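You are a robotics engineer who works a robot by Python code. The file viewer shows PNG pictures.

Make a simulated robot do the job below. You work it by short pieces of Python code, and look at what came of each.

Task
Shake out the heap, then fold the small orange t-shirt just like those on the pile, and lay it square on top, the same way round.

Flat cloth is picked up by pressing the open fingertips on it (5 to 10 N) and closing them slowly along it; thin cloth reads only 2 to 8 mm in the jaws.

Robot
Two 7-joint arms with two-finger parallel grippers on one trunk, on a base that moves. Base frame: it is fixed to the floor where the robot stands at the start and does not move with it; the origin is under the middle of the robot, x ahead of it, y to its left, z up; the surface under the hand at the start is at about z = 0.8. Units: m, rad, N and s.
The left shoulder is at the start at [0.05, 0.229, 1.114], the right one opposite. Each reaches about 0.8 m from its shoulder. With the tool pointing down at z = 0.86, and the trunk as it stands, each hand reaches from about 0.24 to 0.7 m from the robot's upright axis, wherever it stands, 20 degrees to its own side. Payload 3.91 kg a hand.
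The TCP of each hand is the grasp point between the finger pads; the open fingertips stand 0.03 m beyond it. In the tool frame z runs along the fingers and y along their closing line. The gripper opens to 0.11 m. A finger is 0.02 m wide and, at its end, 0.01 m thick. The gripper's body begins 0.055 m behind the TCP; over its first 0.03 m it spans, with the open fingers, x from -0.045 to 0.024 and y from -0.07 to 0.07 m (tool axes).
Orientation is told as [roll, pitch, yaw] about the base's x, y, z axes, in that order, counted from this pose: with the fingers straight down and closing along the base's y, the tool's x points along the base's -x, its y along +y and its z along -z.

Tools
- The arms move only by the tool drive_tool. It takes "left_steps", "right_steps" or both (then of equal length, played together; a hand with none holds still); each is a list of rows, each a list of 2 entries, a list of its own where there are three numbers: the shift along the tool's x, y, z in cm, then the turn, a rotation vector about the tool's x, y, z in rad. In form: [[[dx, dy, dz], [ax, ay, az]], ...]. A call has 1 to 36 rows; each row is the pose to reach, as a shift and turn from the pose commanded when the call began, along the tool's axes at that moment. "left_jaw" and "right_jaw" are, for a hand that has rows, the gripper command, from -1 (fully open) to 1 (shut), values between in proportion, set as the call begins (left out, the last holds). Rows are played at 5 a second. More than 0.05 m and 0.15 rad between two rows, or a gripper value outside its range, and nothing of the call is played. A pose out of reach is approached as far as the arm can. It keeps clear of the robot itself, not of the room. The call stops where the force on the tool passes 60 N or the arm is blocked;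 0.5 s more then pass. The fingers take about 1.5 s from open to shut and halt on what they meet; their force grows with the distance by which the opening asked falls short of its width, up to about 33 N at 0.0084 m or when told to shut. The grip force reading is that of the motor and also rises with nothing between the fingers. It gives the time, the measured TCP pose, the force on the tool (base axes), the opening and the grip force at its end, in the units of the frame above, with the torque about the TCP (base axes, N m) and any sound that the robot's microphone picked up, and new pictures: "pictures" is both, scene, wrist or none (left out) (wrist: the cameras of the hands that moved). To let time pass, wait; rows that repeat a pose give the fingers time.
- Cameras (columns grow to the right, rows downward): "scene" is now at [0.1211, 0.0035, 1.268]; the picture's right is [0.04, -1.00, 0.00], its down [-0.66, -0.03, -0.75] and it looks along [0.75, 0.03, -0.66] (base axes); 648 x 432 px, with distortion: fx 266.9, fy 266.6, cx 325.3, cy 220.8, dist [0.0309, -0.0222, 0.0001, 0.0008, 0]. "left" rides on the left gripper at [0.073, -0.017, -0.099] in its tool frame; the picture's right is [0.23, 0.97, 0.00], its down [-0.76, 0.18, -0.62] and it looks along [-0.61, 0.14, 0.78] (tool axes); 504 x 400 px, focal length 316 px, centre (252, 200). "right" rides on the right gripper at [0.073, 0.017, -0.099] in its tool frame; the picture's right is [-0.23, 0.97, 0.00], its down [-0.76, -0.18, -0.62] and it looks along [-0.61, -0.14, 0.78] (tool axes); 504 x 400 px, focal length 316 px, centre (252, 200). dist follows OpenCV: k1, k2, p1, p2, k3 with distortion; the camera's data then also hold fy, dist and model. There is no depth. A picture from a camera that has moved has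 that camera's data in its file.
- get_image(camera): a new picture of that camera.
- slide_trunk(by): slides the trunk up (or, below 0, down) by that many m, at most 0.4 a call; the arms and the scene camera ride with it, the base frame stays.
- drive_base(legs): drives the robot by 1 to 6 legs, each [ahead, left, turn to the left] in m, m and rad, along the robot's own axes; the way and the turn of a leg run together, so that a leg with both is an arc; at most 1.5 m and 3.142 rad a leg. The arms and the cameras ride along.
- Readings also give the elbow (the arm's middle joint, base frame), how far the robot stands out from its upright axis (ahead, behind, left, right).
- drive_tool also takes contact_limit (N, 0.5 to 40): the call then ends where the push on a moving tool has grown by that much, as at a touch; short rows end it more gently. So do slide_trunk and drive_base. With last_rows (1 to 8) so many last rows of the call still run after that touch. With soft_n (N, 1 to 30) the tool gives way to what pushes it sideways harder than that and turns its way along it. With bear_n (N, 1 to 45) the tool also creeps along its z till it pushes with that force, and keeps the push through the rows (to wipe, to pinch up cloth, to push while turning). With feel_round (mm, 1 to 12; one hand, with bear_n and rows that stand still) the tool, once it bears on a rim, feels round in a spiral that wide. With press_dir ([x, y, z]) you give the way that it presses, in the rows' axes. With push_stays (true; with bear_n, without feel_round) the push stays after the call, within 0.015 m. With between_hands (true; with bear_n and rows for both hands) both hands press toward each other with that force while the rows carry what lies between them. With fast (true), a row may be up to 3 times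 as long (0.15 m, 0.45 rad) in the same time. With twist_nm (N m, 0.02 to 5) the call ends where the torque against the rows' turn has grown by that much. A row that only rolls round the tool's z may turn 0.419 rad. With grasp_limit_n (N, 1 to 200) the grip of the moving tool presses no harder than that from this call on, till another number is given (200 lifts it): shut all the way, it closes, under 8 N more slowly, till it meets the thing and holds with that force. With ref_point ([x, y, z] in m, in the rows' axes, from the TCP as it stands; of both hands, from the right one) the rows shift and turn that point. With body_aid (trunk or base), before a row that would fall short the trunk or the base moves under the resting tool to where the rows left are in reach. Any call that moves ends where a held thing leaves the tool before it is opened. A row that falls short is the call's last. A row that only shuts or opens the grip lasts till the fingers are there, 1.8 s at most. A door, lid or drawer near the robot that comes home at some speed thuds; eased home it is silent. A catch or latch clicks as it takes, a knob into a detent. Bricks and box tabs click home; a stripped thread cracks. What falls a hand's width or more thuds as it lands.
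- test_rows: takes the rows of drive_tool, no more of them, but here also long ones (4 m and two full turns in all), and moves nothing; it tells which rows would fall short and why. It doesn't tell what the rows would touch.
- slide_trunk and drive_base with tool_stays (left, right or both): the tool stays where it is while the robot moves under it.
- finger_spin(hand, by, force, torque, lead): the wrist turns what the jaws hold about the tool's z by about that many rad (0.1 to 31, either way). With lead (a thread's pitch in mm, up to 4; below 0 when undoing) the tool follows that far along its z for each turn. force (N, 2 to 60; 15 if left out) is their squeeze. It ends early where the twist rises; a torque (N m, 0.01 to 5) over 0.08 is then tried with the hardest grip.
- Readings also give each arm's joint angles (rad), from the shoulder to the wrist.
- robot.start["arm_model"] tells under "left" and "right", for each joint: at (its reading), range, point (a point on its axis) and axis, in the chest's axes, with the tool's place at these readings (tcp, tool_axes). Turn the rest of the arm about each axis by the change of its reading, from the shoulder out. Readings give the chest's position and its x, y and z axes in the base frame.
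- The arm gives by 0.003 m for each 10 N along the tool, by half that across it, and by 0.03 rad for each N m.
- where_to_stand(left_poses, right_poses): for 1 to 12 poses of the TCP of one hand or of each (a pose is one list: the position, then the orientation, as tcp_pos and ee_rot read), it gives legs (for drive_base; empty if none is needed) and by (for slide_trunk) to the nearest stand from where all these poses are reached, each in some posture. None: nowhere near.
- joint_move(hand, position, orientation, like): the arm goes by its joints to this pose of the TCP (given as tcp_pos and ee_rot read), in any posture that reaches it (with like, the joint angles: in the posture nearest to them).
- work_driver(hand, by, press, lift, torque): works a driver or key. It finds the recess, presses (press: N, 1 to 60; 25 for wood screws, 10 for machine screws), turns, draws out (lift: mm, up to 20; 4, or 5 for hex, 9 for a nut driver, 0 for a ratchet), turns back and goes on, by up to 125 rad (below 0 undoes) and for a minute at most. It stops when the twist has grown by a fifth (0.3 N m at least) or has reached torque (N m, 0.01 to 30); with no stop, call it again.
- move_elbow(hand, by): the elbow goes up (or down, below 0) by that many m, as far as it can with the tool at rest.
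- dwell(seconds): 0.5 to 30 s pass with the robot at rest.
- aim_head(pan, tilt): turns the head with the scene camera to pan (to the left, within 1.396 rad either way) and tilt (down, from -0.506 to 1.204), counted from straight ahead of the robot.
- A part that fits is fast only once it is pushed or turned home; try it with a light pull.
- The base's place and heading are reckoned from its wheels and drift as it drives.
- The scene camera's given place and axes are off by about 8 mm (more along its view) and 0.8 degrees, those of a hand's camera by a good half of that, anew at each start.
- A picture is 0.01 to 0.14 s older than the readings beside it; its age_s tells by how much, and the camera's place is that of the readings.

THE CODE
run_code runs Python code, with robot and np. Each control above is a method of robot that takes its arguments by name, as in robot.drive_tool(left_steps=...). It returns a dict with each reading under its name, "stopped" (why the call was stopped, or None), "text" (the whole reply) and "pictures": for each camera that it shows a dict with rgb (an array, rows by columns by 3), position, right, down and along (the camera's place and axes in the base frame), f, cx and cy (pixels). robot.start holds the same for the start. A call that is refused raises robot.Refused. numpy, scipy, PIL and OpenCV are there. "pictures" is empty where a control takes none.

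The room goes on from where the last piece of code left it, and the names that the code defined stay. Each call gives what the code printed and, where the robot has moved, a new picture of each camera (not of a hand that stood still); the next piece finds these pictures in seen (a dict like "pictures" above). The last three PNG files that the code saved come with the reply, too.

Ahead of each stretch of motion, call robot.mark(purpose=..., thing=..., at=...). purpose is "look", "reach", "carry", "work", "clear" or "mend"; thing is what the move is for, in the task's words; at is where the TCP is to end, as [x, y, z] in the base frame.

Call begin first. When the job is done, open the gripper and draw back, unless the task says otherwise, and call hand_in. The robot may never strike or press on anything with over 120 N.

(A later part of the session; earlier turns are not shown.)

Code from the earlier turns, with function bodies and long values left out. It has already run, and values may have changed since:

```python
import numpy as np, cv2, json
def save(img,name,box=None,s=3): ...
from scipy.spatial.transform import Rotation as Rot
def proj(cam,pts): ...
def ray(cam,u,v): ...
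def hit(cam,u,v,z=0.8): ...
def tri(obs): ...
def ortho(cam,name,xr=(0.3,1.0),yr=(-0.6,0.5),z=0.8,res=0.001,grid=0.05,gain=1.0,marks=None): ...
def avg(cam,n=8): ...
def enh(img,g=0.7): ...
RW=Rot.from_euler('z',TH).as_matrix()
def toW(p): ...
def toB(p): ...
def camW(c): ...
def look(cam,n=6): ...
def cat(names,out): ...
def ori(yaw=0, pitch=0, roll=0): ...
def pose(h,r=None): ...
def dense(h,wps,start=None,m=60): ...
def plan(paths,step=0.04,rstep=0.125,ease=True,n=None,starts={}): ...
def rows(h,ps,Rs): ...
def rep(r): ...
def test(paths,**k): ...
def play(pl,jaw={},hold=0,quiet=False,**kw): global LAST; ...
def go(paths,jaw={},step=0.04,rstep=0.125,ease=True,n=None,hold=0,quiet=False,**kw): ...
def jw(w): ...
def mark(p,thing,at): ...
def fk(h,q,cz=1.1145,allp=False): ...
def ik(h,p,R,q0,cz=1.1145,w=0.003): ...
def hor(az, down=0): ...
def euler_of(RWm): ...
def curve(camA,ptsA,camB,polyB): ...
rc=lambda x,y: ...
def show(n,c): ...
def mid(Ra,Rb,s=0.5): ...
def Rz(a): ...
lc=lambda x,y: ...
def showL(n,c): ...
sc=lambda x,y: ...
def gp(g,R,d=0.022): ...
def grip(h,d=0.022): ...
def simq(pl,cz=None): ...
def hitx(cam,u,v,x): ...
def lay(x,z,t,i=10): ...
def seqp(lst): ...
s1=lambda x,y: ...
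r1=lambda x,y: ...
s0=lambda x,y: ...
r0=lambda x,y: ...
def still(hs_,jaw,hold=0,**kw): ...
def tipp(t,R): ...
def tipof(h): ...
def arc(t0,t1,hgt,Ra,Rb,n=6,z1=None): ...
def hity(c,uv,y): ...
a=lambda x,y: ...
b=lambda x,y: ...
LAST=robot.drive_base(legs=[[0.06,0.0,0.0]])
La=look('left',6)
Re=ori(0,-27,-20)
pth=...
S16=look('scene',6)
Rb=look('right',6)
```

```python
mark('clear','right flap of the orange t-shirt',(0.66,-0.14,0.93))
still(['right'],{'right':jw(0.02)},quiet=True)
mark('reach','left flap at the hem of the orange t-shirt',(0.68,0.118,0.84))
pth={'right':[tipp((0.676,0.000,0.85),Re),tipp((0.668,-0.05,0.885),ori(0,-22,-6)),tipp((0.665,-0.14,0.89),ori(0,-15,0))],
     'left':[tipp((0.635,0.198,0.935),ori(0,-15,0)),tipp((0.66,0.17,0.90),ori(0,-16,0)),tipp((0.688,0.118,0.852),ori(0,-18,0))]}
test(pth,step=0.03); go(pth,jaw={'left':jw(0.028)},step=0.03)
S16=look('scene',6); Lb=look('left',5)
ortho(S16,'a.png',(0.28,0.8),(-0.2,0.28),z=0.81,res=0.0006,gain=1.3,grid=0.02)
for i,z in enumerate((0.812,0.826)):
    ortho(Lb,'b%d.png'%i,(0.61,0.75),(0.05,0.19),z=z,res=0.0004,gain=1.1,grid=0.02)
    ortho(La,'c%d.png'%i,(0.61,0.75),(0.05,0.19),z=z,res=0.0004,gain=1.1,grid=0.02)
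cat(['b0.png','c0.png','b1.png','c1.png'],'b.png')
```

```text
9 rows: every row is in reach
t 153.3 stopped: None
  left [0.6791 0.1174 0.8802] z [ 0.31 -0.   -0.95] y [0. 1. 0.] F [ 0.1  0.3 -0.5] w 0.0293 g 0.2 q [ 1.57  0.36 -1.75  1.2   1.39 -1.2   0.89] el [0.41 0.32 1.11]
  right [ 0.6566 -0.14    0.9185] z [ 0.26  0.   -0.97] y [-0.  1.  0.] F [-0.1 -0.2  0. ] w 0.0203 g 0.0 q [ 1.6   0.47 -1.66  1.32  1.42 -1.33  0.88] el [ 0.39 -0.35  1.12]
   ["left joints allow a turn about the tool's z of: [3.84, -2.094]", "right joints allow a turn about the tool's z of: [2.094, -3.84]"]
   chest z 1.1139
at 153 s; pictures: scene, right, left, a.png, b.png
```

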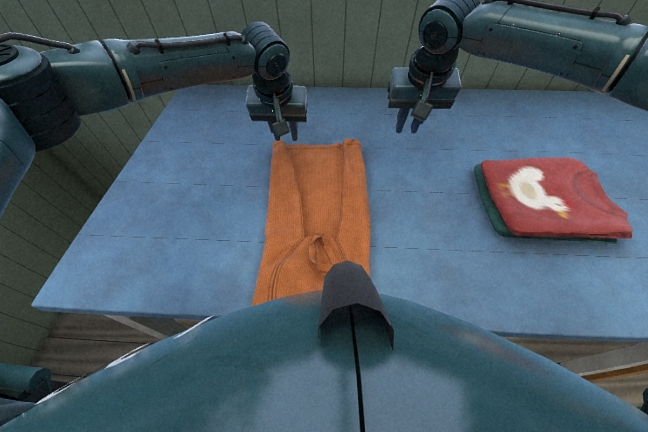

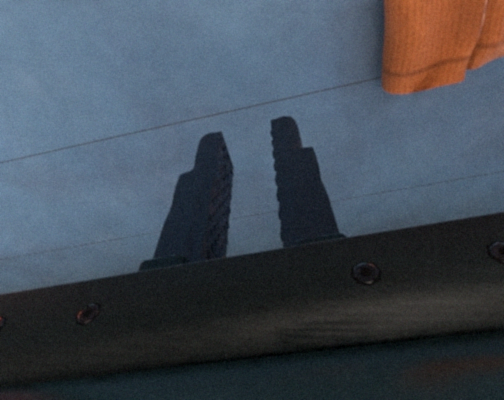

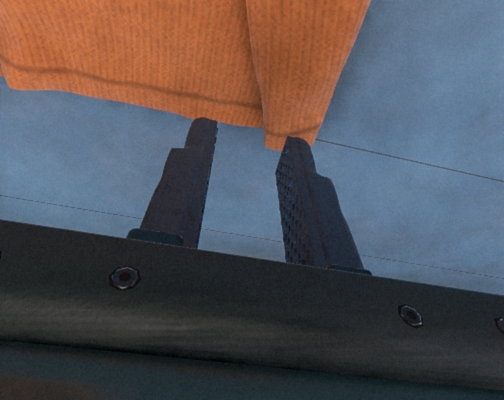

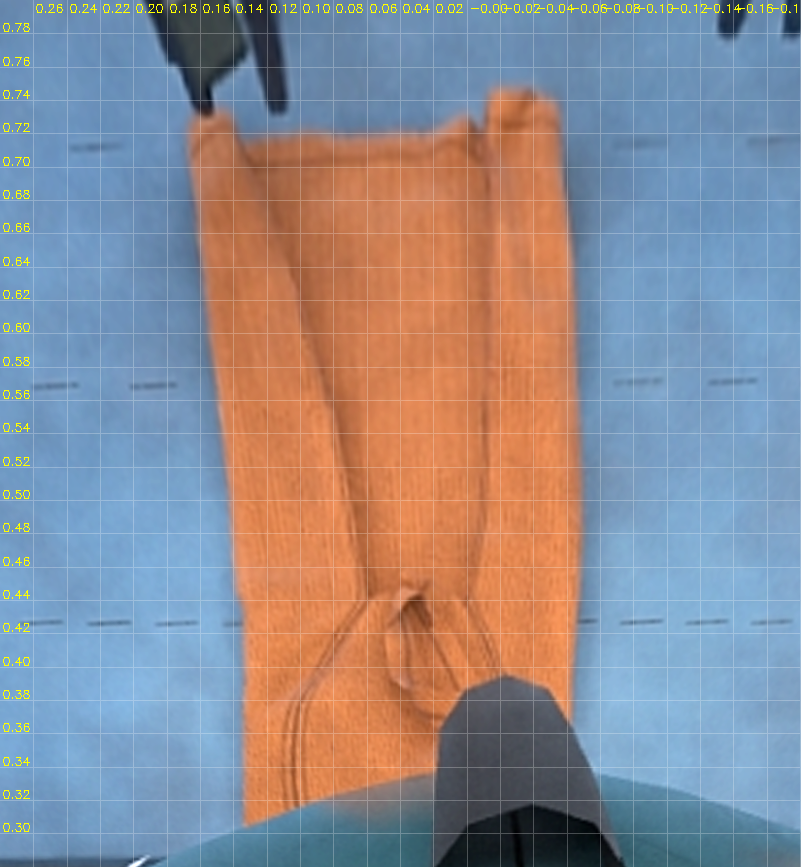

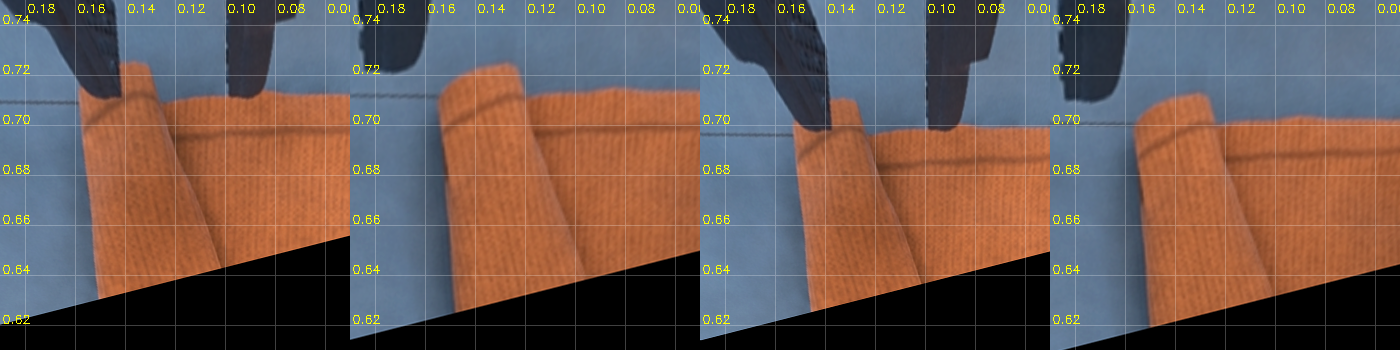

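```python
Rq=ori(0,-18,8)
go({'left':[tipp((0.686,0.126,0.814),Rq)]},step=0.015,quiet=True)
Lb=look('left',3); save(enh(Lb['rgb']),'a1.png',(140,40,360,240),3.2)
p,R=pose('left')
r=play({'left':(np.array([p-[0,0.004,0.0005],p-[0,0.007,0.001],p-[0,0.007,0.001],p-[0,0.007,0.001]]),np.array([R]*4))},jaw={'left':1})
Lb=look('left',3); save(enh(Lb['rgb']),'a2.png',(140,40,360,240),3.2); cat(['a1.png','a2.png'],'b.png')
if 0.0015<r['left_gripper_width']<0.005:
    mark('work','fold the left side of the orange t-shirt in at the hem',(0.675,0.078,0.85))
    Re=ori(0,-20,22)
    go({'left':[tipp((0.686,0.121,0.836),ori(0,-18,10)),tipp((0.686,0.102,0.837),ori(0,-19,17)),tipp((0.686,0.088,0.825),Re)]},step=0.012,rstep=0.08)
S16=look('scene',6)
ortho(S16,'a.png',(0.28,0.8),(-0.2,0.28),z=0.81,res=0.0006,gain=1.3,grid=0.02)
```

```text
t 155.8 stopped: None
  left [0.6769 0.1153 0.8418] z [ 0.31  0.13 -0.94] y [-0.01  0.99  0.14] F [-0.2  0.9  0.5] w 0.0039 g 23.8 q [ 1.52  0.28 -1.81  1.13  1.29 -1.23  0.94] el [0.41 0.3  1.09]
  right [ 0.6567 -0.1398  0.9186] z [ 0.26  0.   -0.97] y [-0.  1.  0.] F [ 0.  -0.1  0.1] w 0.0203 g 0.1 q [ 1.6   0.47 -1.66  1.32  1.42 -1.33  0.88] el [ 0.39 -0.35  1.12]
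   ["left joints allow a turn about the tool's z of: [3.84, -2.094]"]
   chest z 1.1139
t 157.8 stopped: None
  left [0.6759 0.0772 0.8511] z [ 0.35  0.35 -0.87] y [-0.    0.93  0.37] F [-0.3  0.8  0.1] w 0.0039 g 23.4 q [ 1.55  0.05 -1.92  0.99  1.23 -1.38  0.98] el [0.42 0.23 1.1 ]
  right [ 0.6567 -0.1399  0.9186] z [ 0.26  0.   -0.97] y [-0.  1.  0.] F [-0.1 -0.2  0.2] w 0.0203 g 0.1 q [ 1.6   0.47 -1.66  1.32  1.42 -1.33  0.88] el [ 0.39 -0.35  1.12]
   ["left joints allow a turn about the tool's z of: [4.014, -2.094]"]
   chest z 1.1143
at 158 s; pictures: scene, left, b.png, a.png
```

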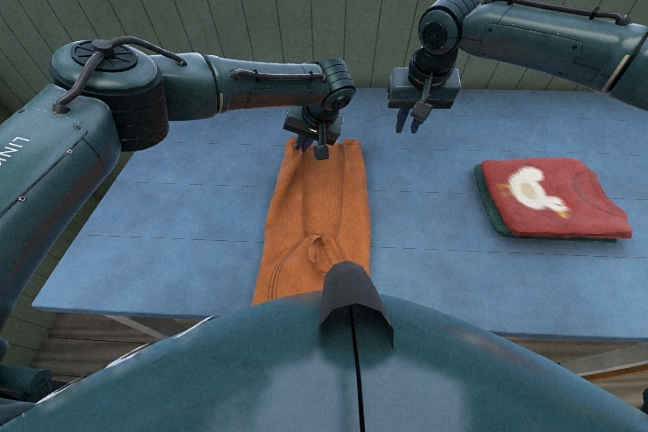

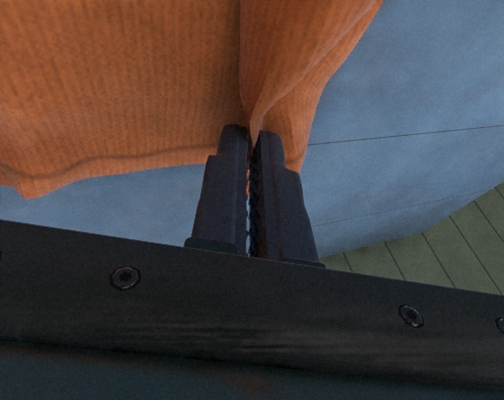

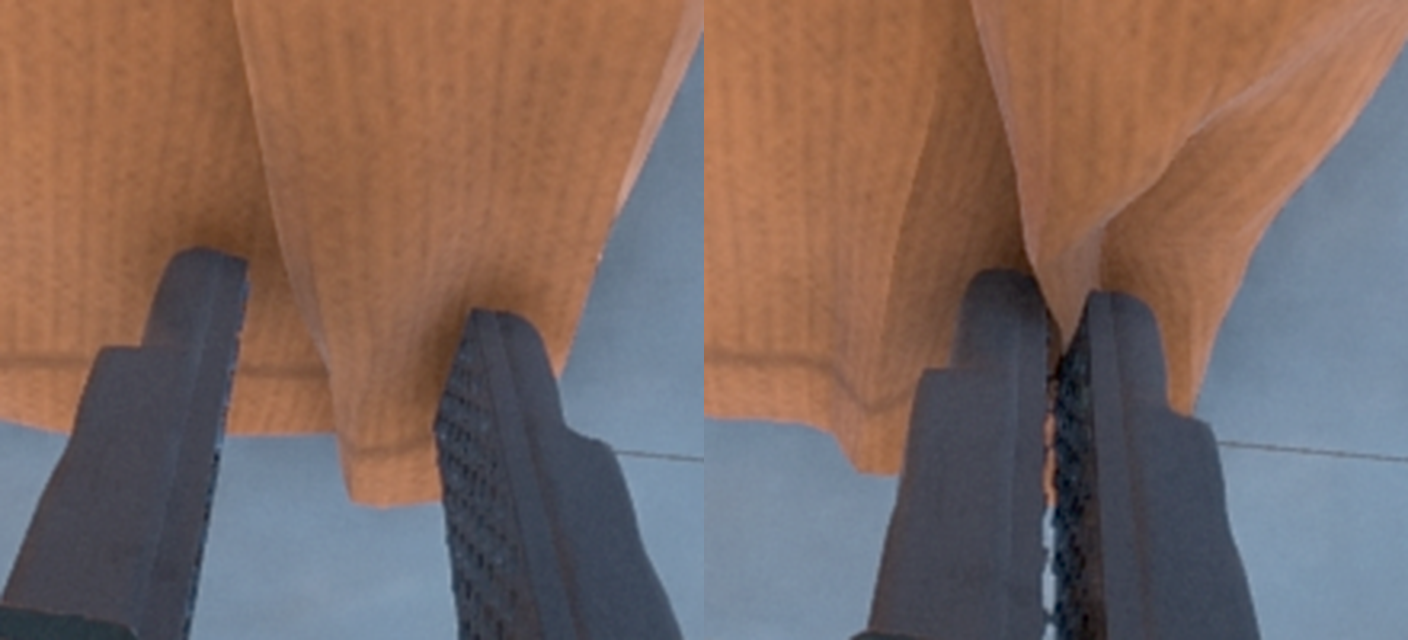

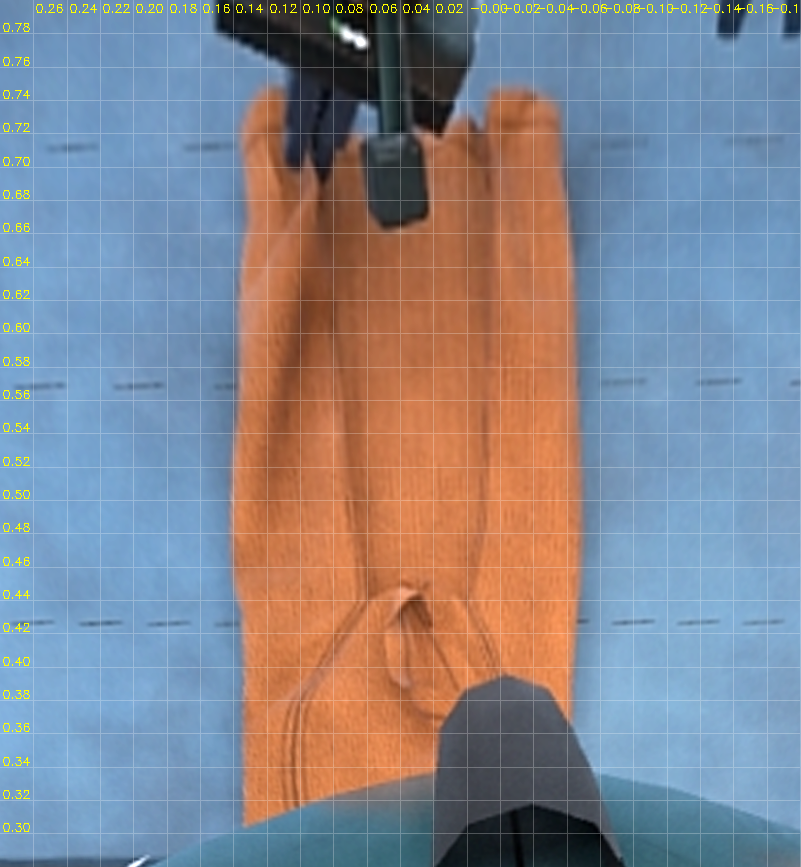

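```python
mark('clear','left flap of the orange t-shirt',(0.66,0.17,0.92))
still(['left'],{'left':jw(0.022)},quiet=True)
pth={'left':[tipp((0.678,0.079,0.852),Re),tipp((0.668,0.11,0.885),ori(0,-17,10)),tipp((0.665,0.16,0.89),ori(0,-15,0))]}
go(pth,step=0.03)
S17=look('scene',8); L17=look('left',5); R17=look('right',5)
ortho(S17,'a.png',(0.28,0.8),(-0.2,0.28),z=0.81,res=0.0006,gain=1.3,grid=0.02)
ortho(L17,'b1.png',(0.58,0.78),(-0.08,0.2),z=0.812,res=0.0004,gain=1.1,grid=0.02)
ortho(R17,'b2.png',(0.58,0.78),(-0.14,0.14),z=0.812,res=0.0004,gain=1.1,grid=0.02)
cat(['b1.png','b2.png'],'b.png')
```

```text
t 160.7 stopped: None
  left [0.6573 0.1597 0.9193] z [ 0.26  0.   -0.97] y [0.01 1.   0.  ] F [-0.2  0.7 -0.1] w 0.0218 g 0.1 q [ 1.63  0.51 -1.71  1.33  1.45 -1.31  0.84] el [0.39 0.36 1.13]
  right [ 0.6567 -0.1399  0.9186] z [ 0.26  0.   -0.97] y [-0.  1.  0.] F [-0.1 -0.2  0.2] w 0.0203 g 0.0 q [ 1.6   0.47 -1.66  1.32  1.42 -1.33  0.88] el [ 0.39 -0.35  1.12]
   ["left joints allow a turn about the tool's z of: [3.84, -2.094]"]
   chest z 1.1143
at 161 s; pictures: scene, left, a.png, b.png
```

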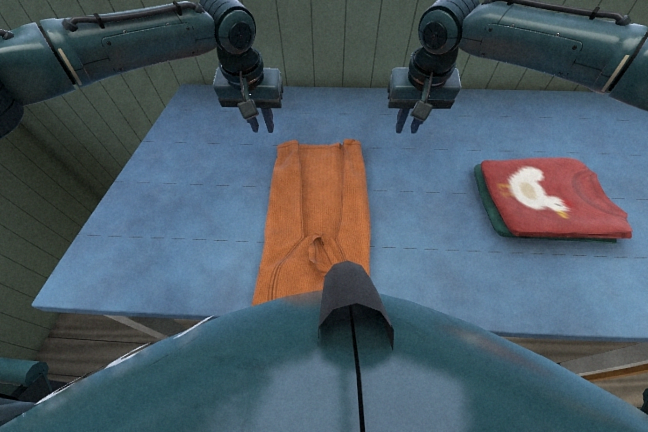

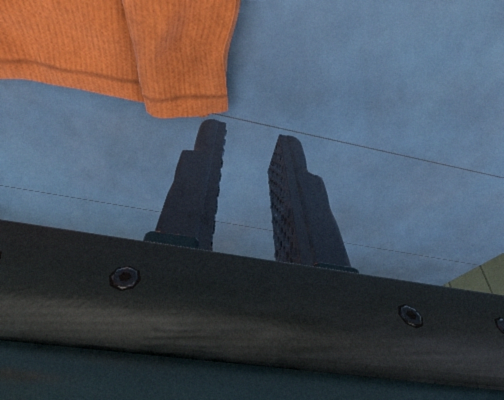

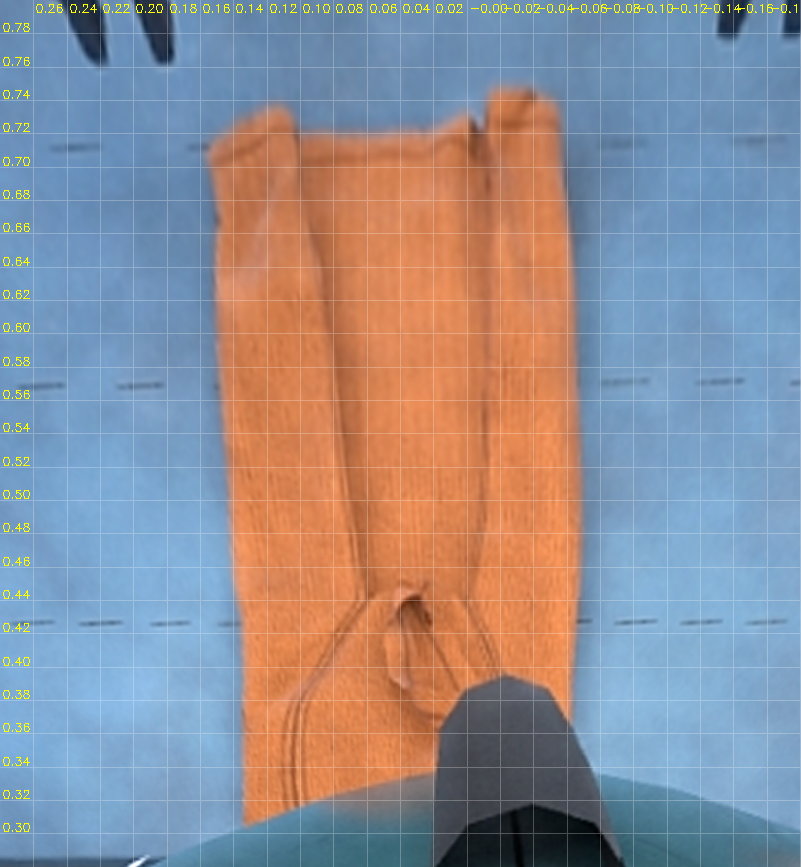

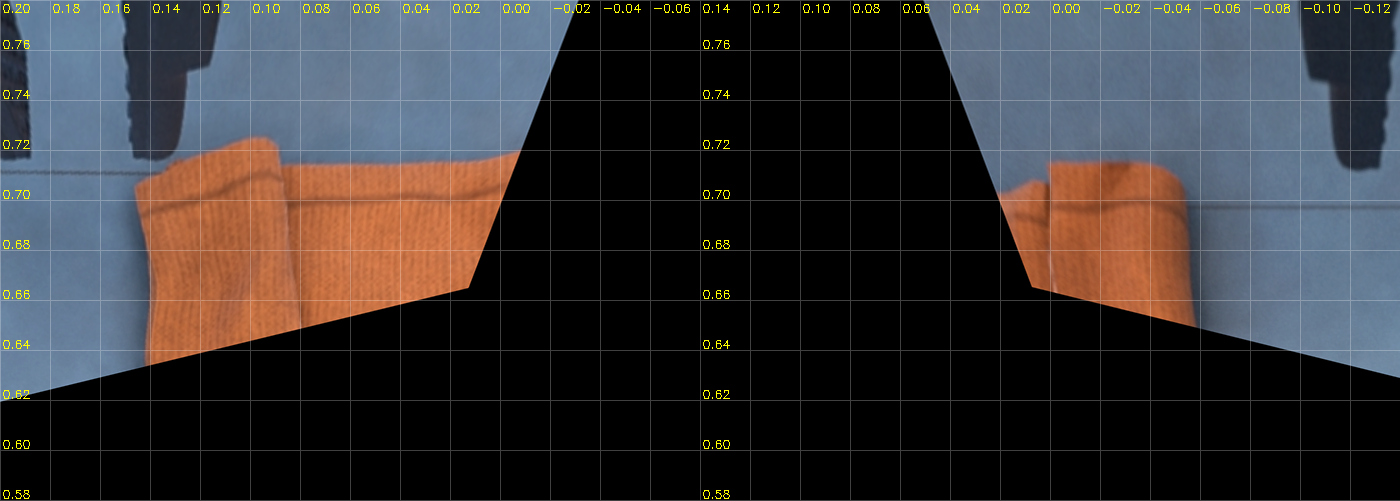

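```python
def Rt(ax,a): return Rot.from_euler(ax,a,degrees=True).as_matrix()
RcL=ori(-60)@Rt('y',-25)@Rt('x',6); RcR=ori(60)@Rt('y',-25)@Rt('x',-6)
def qp(q,R): return (np.asarray(q,float)-R@np.array([0.01,0,0.03]),R)
def qof(h):
    p,R=pose(h); return p+R@np.array([0.01,0,0.03])
pth={'left':[qp((0.70,0.14,0.865),RcL),qp((0.712,0.130,0.838),RcL)],'right':[qp((0.695,-0.07,0.87),RcR),qp((0.702,-0.041,0.838),RcR)]}
test(pth)
test({'left':pth['left']+[qp((0.716,0.130,0.802),RcL)],'right':pth['right']+[qp((0.706,-0.041,0.802),RcR)]})
```

```text
12 rows: every row is in reach
13 rows: every row is in reach
at 161 s; pictures: scene
```

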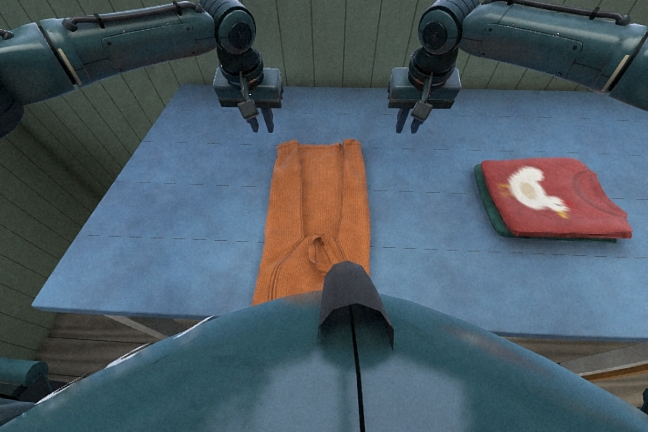

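```python
mark('reach','hem corners of the orange t-shirt',(0.70,0.14,0.835))
go(pth,jaw={'left':jw(0.04),'right':jw(0.04)})
L18=look('left',5); R18=look('right',5); S18=look('scene',5)
def fingers(h,z=None):
    p,R=pose(h); w=LAST[h+'_gripper_width']
    return np.array([p+R@np.array([sx*0.01,sy*w/2,0.03]) for sy in(-1,1) for sx in(-1,1)])
ortho(L18,'b1.png',(0.64,0.78),(0.05,0.19),z=0.803,res=0.0002,gain=1.1,grid=0.02,marks=fingers('left'))
ortho(R18,'b2.png',(0.64,0.78),(-0.10,0.04),z=0.803,res=0.0002,gain=1.1,grid=0.02,marks=fingers('right'))
cat(['b1.png','b2.png'],'b.png')
for h,c in(('left',L18),('right',R18)): print(h,proj(c,fingers(h)).round(1).tolist())
```

```text
t 163.6 stopped: None
  left [0.7128 0.1349 0.8686] z [ 0.12 -0.42 -0.9 ] y [ 0.88  0.46 -0.1 ] F [-0.1  0.5  0.1] w 0.0398 g 0.0 q [ 1.41  0.32 -1.47  0.71  1.8  -1.22 -0.76] el [0.41 0.31 1.07]
  right [ 0.7034 -0.0454  0.8693] z [ 0.12  0.42 -0.9 ] y [-0.88  0.46  0.1 ] F [-0.1 -0.2  0.1] w 0.0402 g 0.0 q [ 1.39  0.17 -1.43  0.71  1.7  -1.19 -0.61] el [ 0.41 -0.26  1.06]
   ["left joints allow a turn about the tool's z of: [2.094, -3.84]", "right joints allow a turn about the tool's z of: [3.665, -2.269]"]
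   chest z 1.1148
left [[205.1, 161.4], [211.4, 123.4], [285.0, 177.1], [297.8, 141.9]]
right [[217.4, 176.4], [204.6, 141.1], [298.0, 160.7], [291.8, 122.6]]
at 164 s; pictures: scene, right, left, b.png
```

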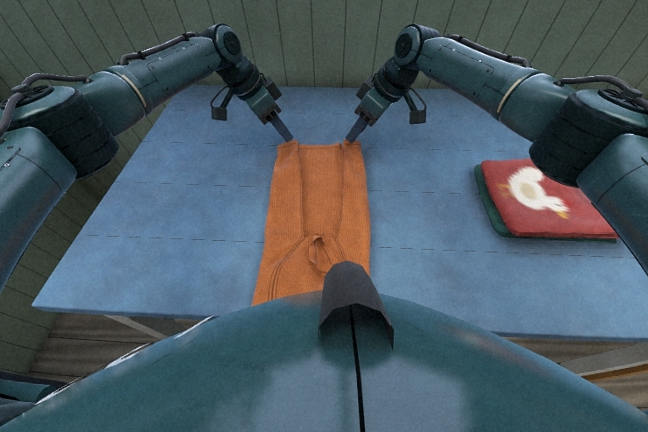

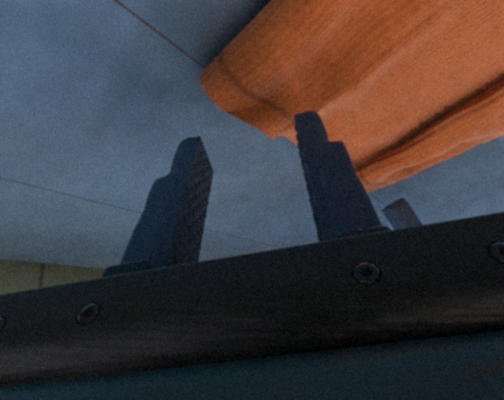

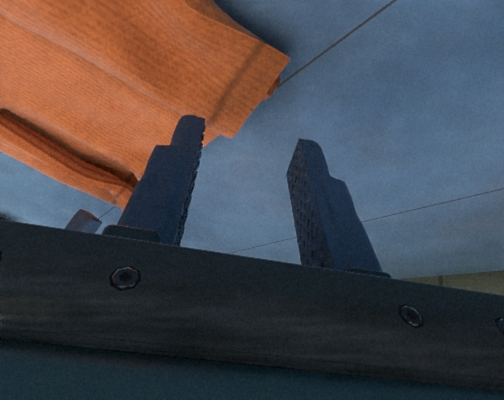

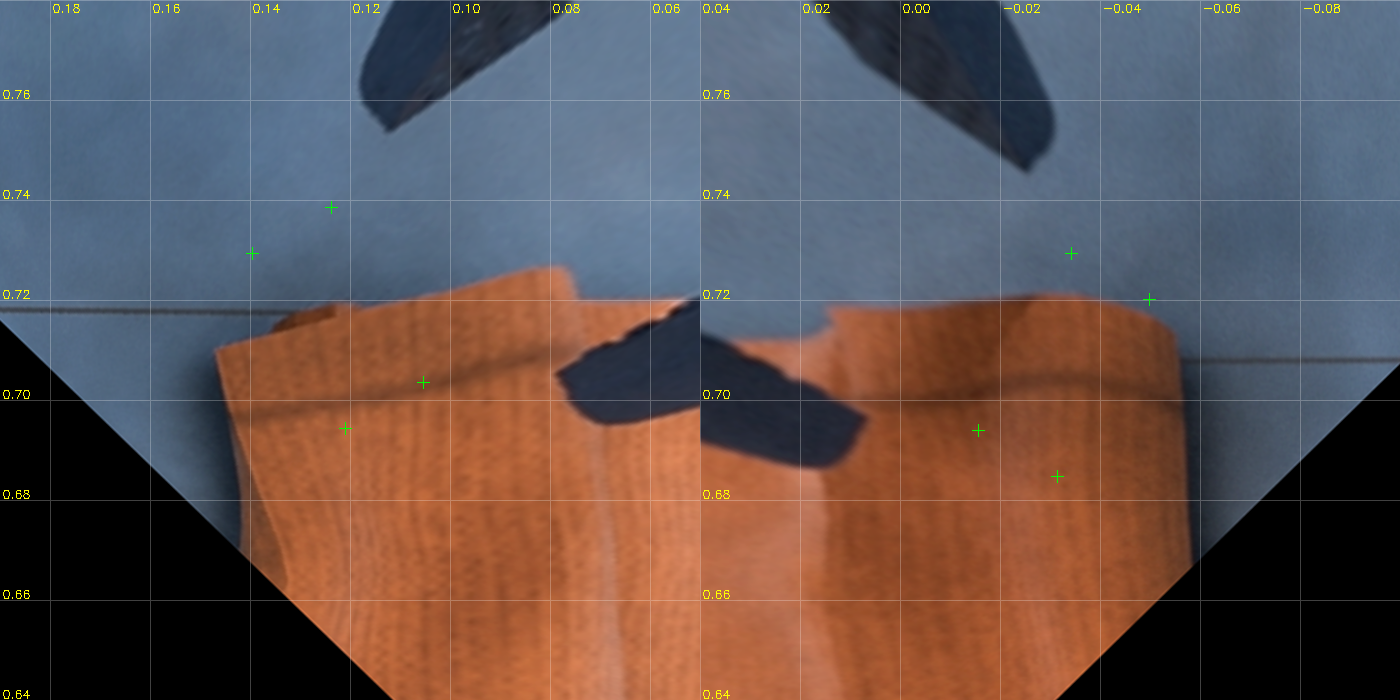

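```python
go({'left':[qp((0.711,0.131,0.809),RcL)],'right':[qp((0.708,-0.042,0.809),RcR)]},step=0.015,quiet=True)
r=still(['left','right'],{},hold=3,bear_n=6,press_dir=[0.42,0,0.9])
print(qof('left'),qof('right'))
L18=look('left',3); R18=look('right',3)
save(enh(L18['rgb']),'a1.png',(130,20,370,240),2.9); save(enh(R18['rgb']),'a2.png',(130,20,370,240),2.9); cat(['a1.png','a2.png'],'a.png')
```

```text
t 166.3 stopped: None
  left [0.7119 0.1356 0.8369] z [ 0.12 -0.42 -0.9 ] y [ 0.88  0.46 -0.09] F [0.7 1.4 6.3] w 0.0398 g 0.1 q [ 1.35  0.3  -1.45  0.66  1.78 -1.18 -0.81] el [0.4  0.3  1.05]
  right [ 0.7079 -0.047   0.8323] z [ 0.12  0.42 -0.9 ] y [-0.88  0.46  0.1 ] F [ 0.4 -0.4  3.3] w 0.0402 g 0.3 q [ 1.33  0.11 -1.41  0.58  1.69 -1.15 -0.7 ] el [ 0.41 -0.24  1.05]
   ["left joints allow a turn about the tool's z of: [2.094, -3.84]", "right joints allow a turn about the tool's z of: [3.665, -2.269]"]
   chest z 1.115
[0.71110485 0.13094781 0.80563366] [ 0.70697751 -0.04216035  0.80106357]
at 166 s; pictures: scene, right, left, a.png
```

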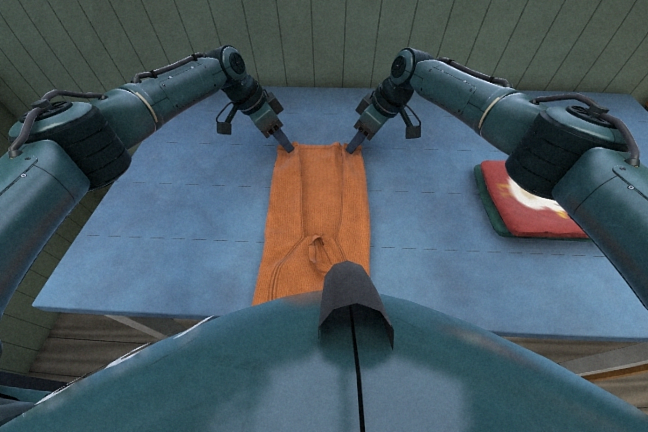

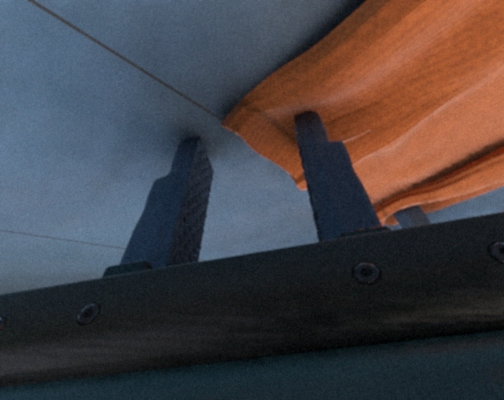

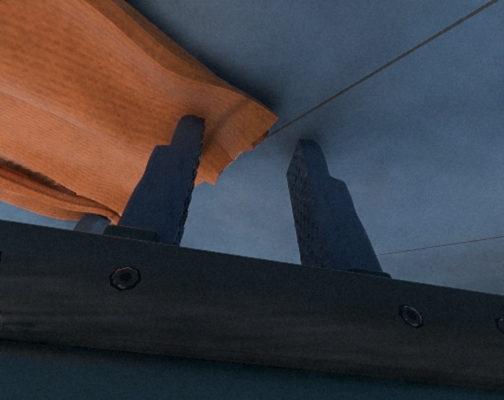

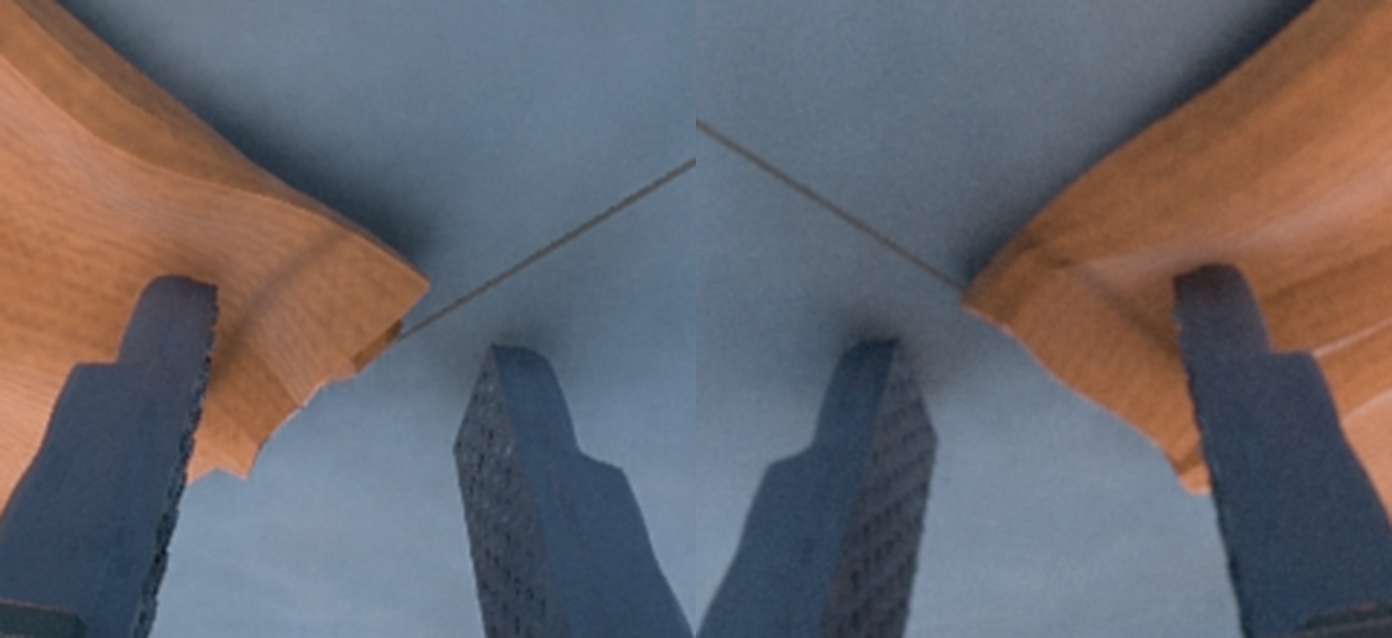

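```python
pL,RLm=pose('left'); pR,RR=pose('right')
piv=np.array([0.01,-0.025,0.03]); RL2=RLm@Rt('x',4.5); pL2=pL+RLm@piv-RL2@piv
go({'left':[(pL2,RL2)]},n=2,quiet=True,bear_n=6,press_dir=[0.42,0,0.9])
pL,RLm=pose('left'); print(qof('left'),RW.T@np.array(LAST['left_ft_force']))
nL=np.array([0.866,0.5,0]); nR=np.array([0.866,-0.5,0])
ss=[0.008,0.016,0.016,0.016,0.016]
r=play({'left':(np.array([pL-nL*s for s in ss]),np.array([RLm]*5)),'right':(np.array([pR-nR*s for s in ss]),np.array([RR]*5))},jaw={'left':1,'right':1},bear_n=6,press_dir=[0.42,0,0.9])
print(qof('left'),qof('right'))
L18=look('left',3); R18=look('right',3)
save(enh(L18['rgb']),'a1.png',(130,20,370,240),2.9); save(enh(R18['rgb']),'a2.png',(130,20,370,240),2.9); cat(['a1.png','a2.png'],'a.png')
```

```text
[0.71164489 0.13198903 0.80789274] [-3.68466903  2.51261102 11.6       ]
t 168.4 stopped: None
  left [0.7005 0.128  0.8375] z [ 0.05 -0.45 -0.89] y [ 0.89  0.42 -0.16] F [0.1 1.4 6.7] w 0.0031 g 32.7 q [ 1.34  0.27 -1.42  0.61  1.82 -1.26 -0.85] el [0.41 0.29 1.05]
  right [ 0.6947 -0.0387  0.8339] z [ 0.13  0.42 -0.9 ] y [-0.88  0.46  0.09] F [ 0.9 -0.4  4.5] w 0.0035 g 32.8 q [ 1.33  0.17 -1.43  0.73  1.66 -1.13 -0.6 ] el [ 0.41 -0.26  1.04]
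   ["left joints allow a turn about the tool's z of: [2.094, -3.84]", "right joints allow a turn about the tool's z of: [3.665, -2.269]"]
   chest z 1.1147
[0.69750806 0.12233429 0.80653252] [ 0.69395188 -0.03402329  0.80264006]
at 169 s; pictures: scene, right, left, a.png
```

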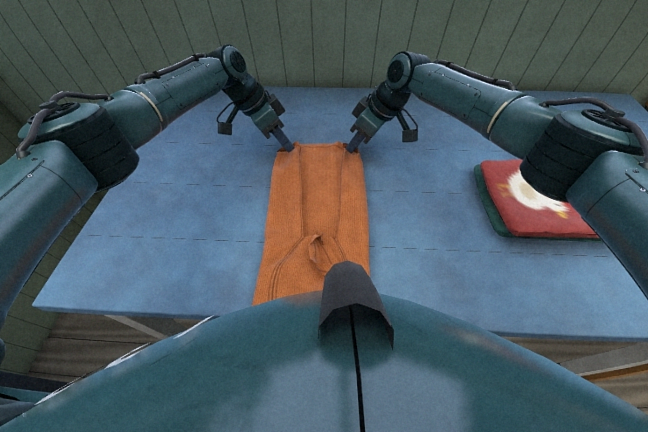

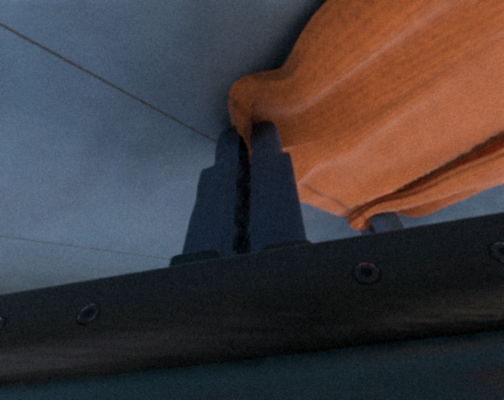

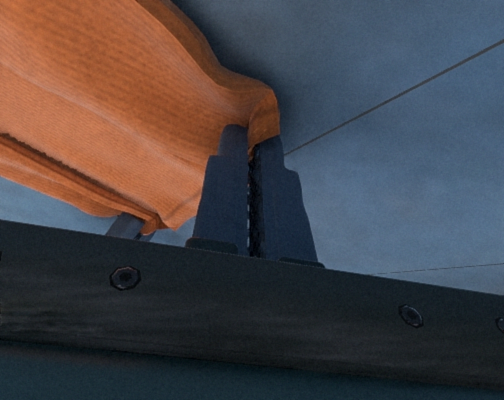

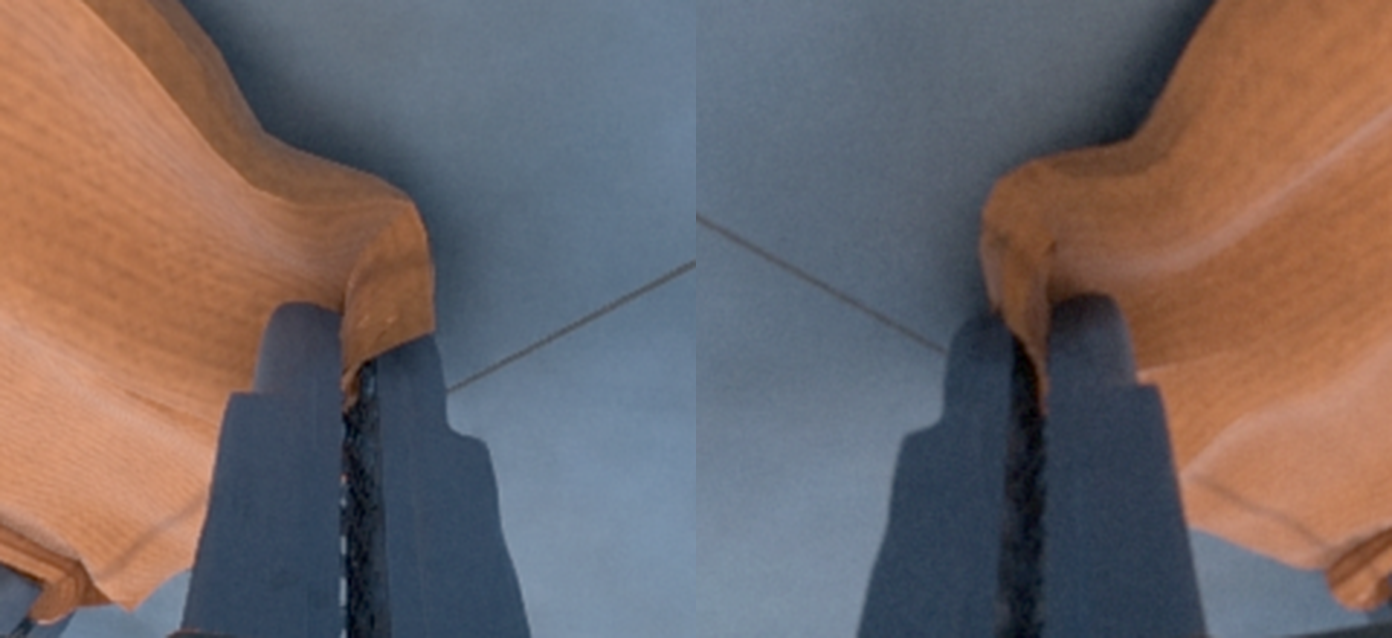

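```python
yL,yR=0.116,-0.036
def hf(x,z,pitch,yaw=90,lean=25,dy=0.0):
    RL_=Rt('y',pitch)@ori(-yaw)@Rt('y',-lean); RR_=Rt('y',pitch)@ori(yaw)@Rt('y',-lean)
    return {'left':qp((x+0.002,yL+dy,z),RL_),'right':qp((x-0.002,yR+dy,z),RR_)}
mark('work','fold the orange t-shirt in half, hem to shoulders',(0.28,0.12,0.86))
pth=seqp([hf(0.685,0.835,0,65,dy=0.003),hf(0.655,0.885,-3,75,dy=0.002)])
test(pth,step=0.018,rstep=0.08); go(pth,step=0.018,rstep=0.08)
L18=look('left',3); R18=look('right',3); S18=look('scene',6)
save(enh(L18['rgb']),'a1.png',(0,0,400,260),1.8); save(enh(R18['rgb']),'a2.png',(104,0,504,260),1.8); cat(['a1.png','a2.png'],'a.png')
save(enh(S18['rgb']),'b.png',(240,90,400,270),5)
```

```text
7 rows: every row is in reach
t 170.4 stopped: None
  left [0.6542 0.1213 0.9123] z [ 0.15 -0.41 -0.9 ] y [0.96 0.26 0.05] F [ 0.1  0.8 -0.5] w 0.0031 g 32.9 q [ 1.44  0.55 -1.46  1.25  1.69 -1.19 -0.67] el [0.38 0.38 1.08]
  right [ 0.651  -0.0375  0.913 ] z [ 0.15  0.41 -0.9 ] y [-0.97  0.26 -0.05] F [ 0.  -0.1 -0.1] w 0.0035 g 33.2 q [ 1.42  0.37 -1.42  1.2   1.59 -1.2  -0.54] el [ 0.4  -0.32  1.07]
   ["left joints allow a turn about the tool's z of: [2.269, -3.665]", "right joints allow a turn about the tool's z of: [3.491, -2.443]"]
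   chest z 1.116
at 171 s; pictures: scene, right, left, a.png, b.png
```

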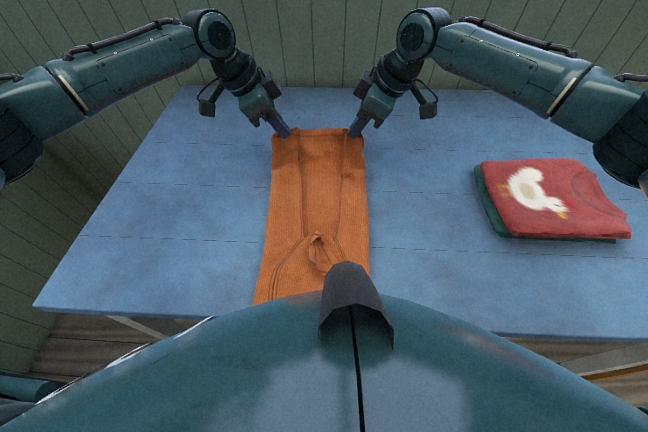

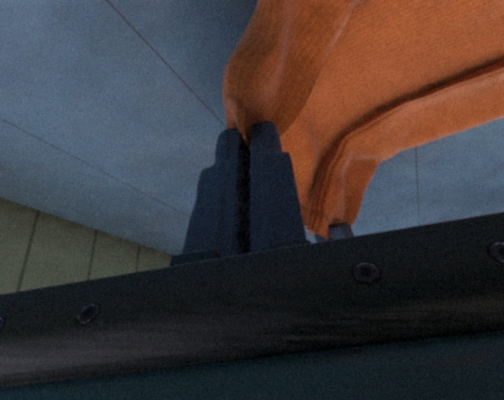

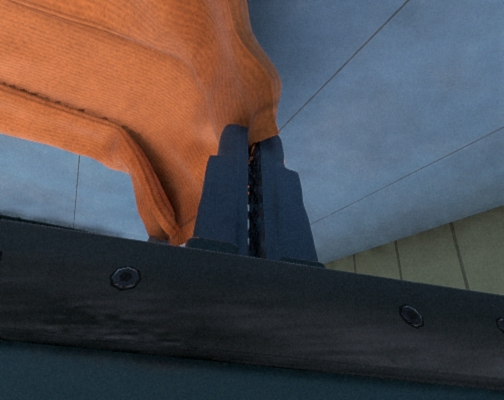

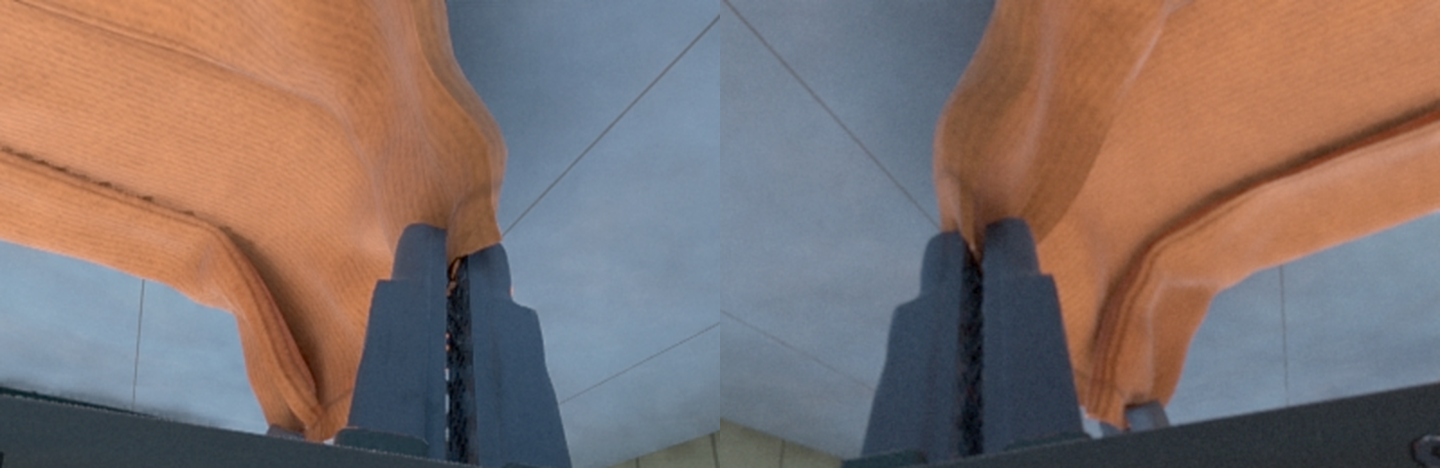

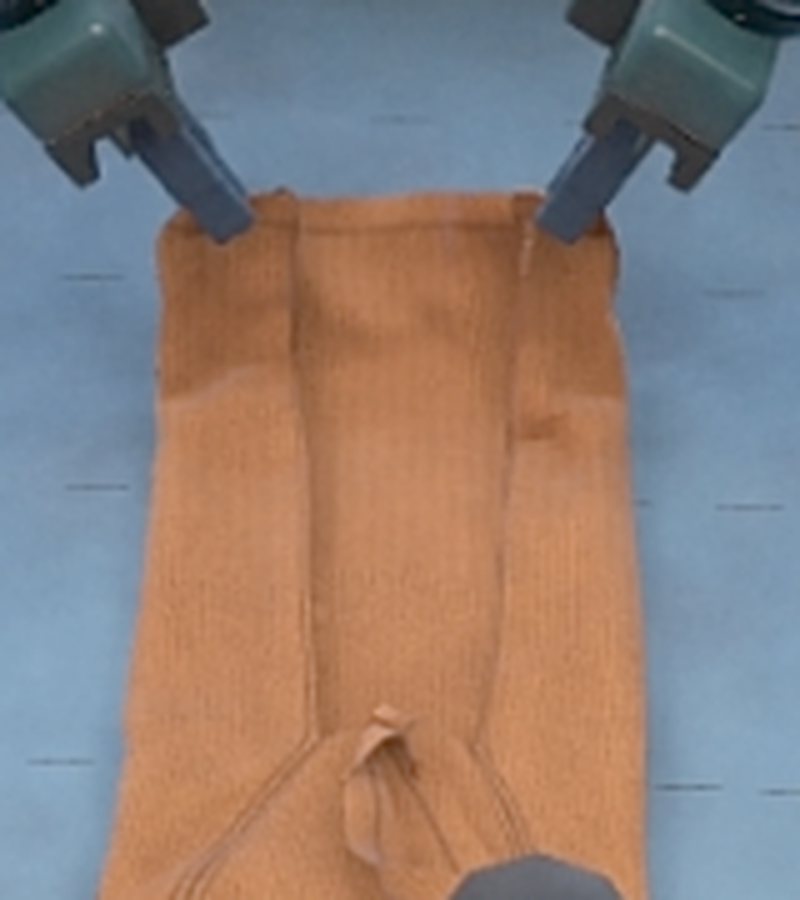

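```python
pth=seqp([hf(0.615,0.93,-6,85),hf(0.57,0.955,-10,90)])
go(pth,step=0.022,rstep=0.08,quiet=True)
LAST=robot.drive_base(legs=[[-0.2,0.0,0.0]]); rep(LAST); print(toW(LAST['chest position']),qof('left'),qof('right'))
pth=seqp([hf(0.335,0.91,-28,90,dy=-0.002),hf(0.292,0.848,-48,90,dy=-0.004)])
test(pth,step=0.02,rstep=0.08); go(pth,step=0.02,rstep=0.08)
L19=look('left',4); R19=look('right',4); S19=look('scene',8)
ortho(S19,'a.png',(0.16,0.66),(-0.25,0.3),z=0.815,res=0.0006,gain=1.3,grid=0.02)
```

```text
t 175.4 stopped: None
  left [0.363  0.1169 0.9858] z [ 0.16 -0.42 -0.89] y [ 0.98 -0.01  0.18] F [ 0.4  0.5 -0.4] w 0.0031 g 33.2 q [ 1.56  0.76 -1.42  1.71  1.7  -1.26 -0.67] el [0.15 0.43 1.11]
  right [ 0.3585 -0.042   0.9866] z [ 0.16  0.42 -0.89] y [-0.99  0.01 -0.17] F [-0.2 -0.  -0.2] w 0.0035 g 33.5 q [ 1.55  0.56 -1.4   1.66  1.62 -1.27 -0.5 ] el [ 0.18 -0.38  1.11]
   chest z 1.1116
[-0.14500485  0.00144675  1.1116    ] [0.36844183 0.11325565 0.95487386] [ 0.36380887 -0.03844578  0.95563138]
10 rows: every row is in reach
t 179.0 stopped: None
  left [0.2707 0.1158 0.8693] z [ 0.67 -0.42 -0.61] y [ 0.67 -0.    0.74] F [-0.   0.6  0.1] w 0.0031 g 33.0 q [ 1.08  1.02 -1.57  2.36  0.28 -0.91 -0.07] el [0.07 0.48 1.03]
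  right [ 0.2671 -0.0436  0.8682] z [ 0.67  0.42 -0.61] y [-0.67 -0.   -0.74] F [-0.   0.1  0.3] w 0.0035 g 33.1 q [ 1.16  0.74 -1.66  2.29  0.24 -1.09  0.06] el [ 0.12 -0.42  1.01]
   ["left joints allow a turn about the tool's z of: [3.665, -4.538]", "right joints allow a turn about the tool's z of: [4.189, -4.014]"]
   chest z 1.1107
at 179 s; pictures: scene, right, left, a.png
```

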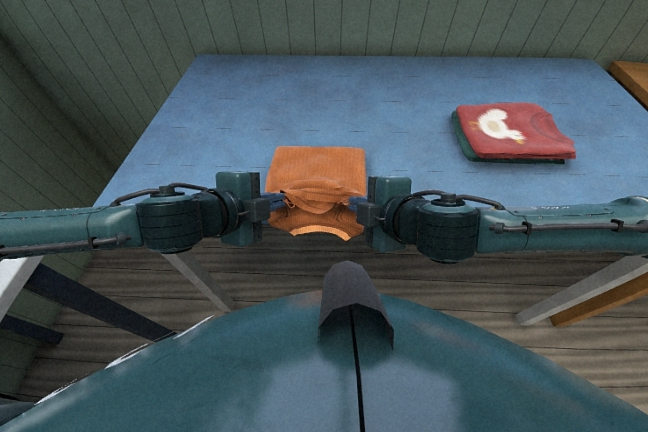

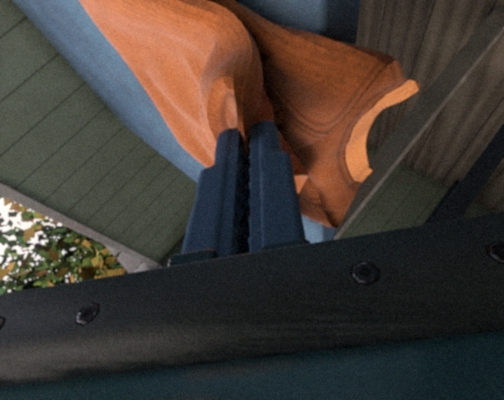

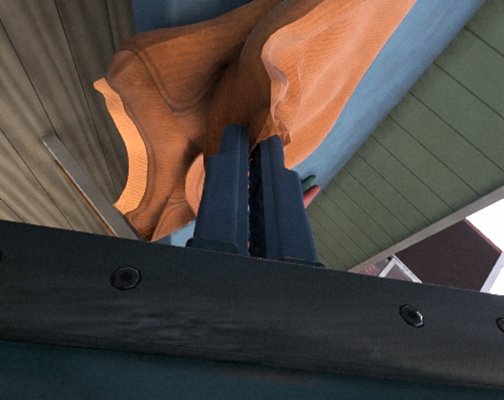

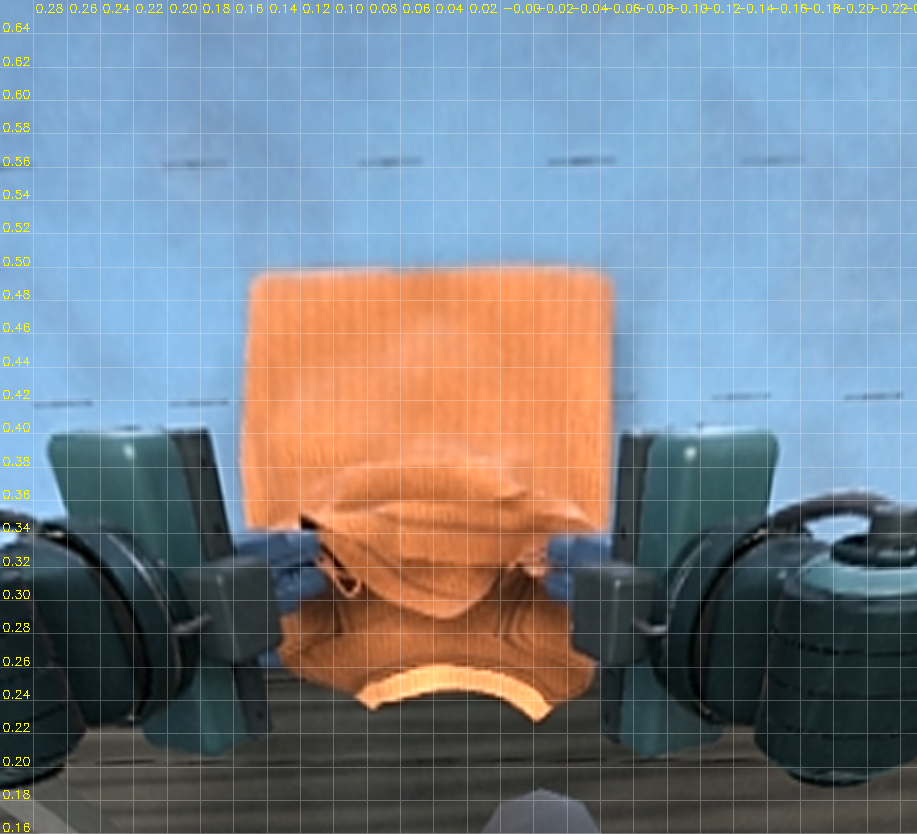

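```python
S19=look('scene',14)
save(enh(S19['rgb']),'a.png',(245,135,390,250),9)
save(enh(L19['rgb']),'b1.png',(70,0,420,260),2); save(enh(R19['rgb']),'b2.png',(80,0,430,260),2); cat(['b1.png','b2.png'],'b.png')
print(S19['position'])
```

```text
[-0.03732694  0.00475703  1.2453    ]
at 179 s; pictures: a.png, b.png
```

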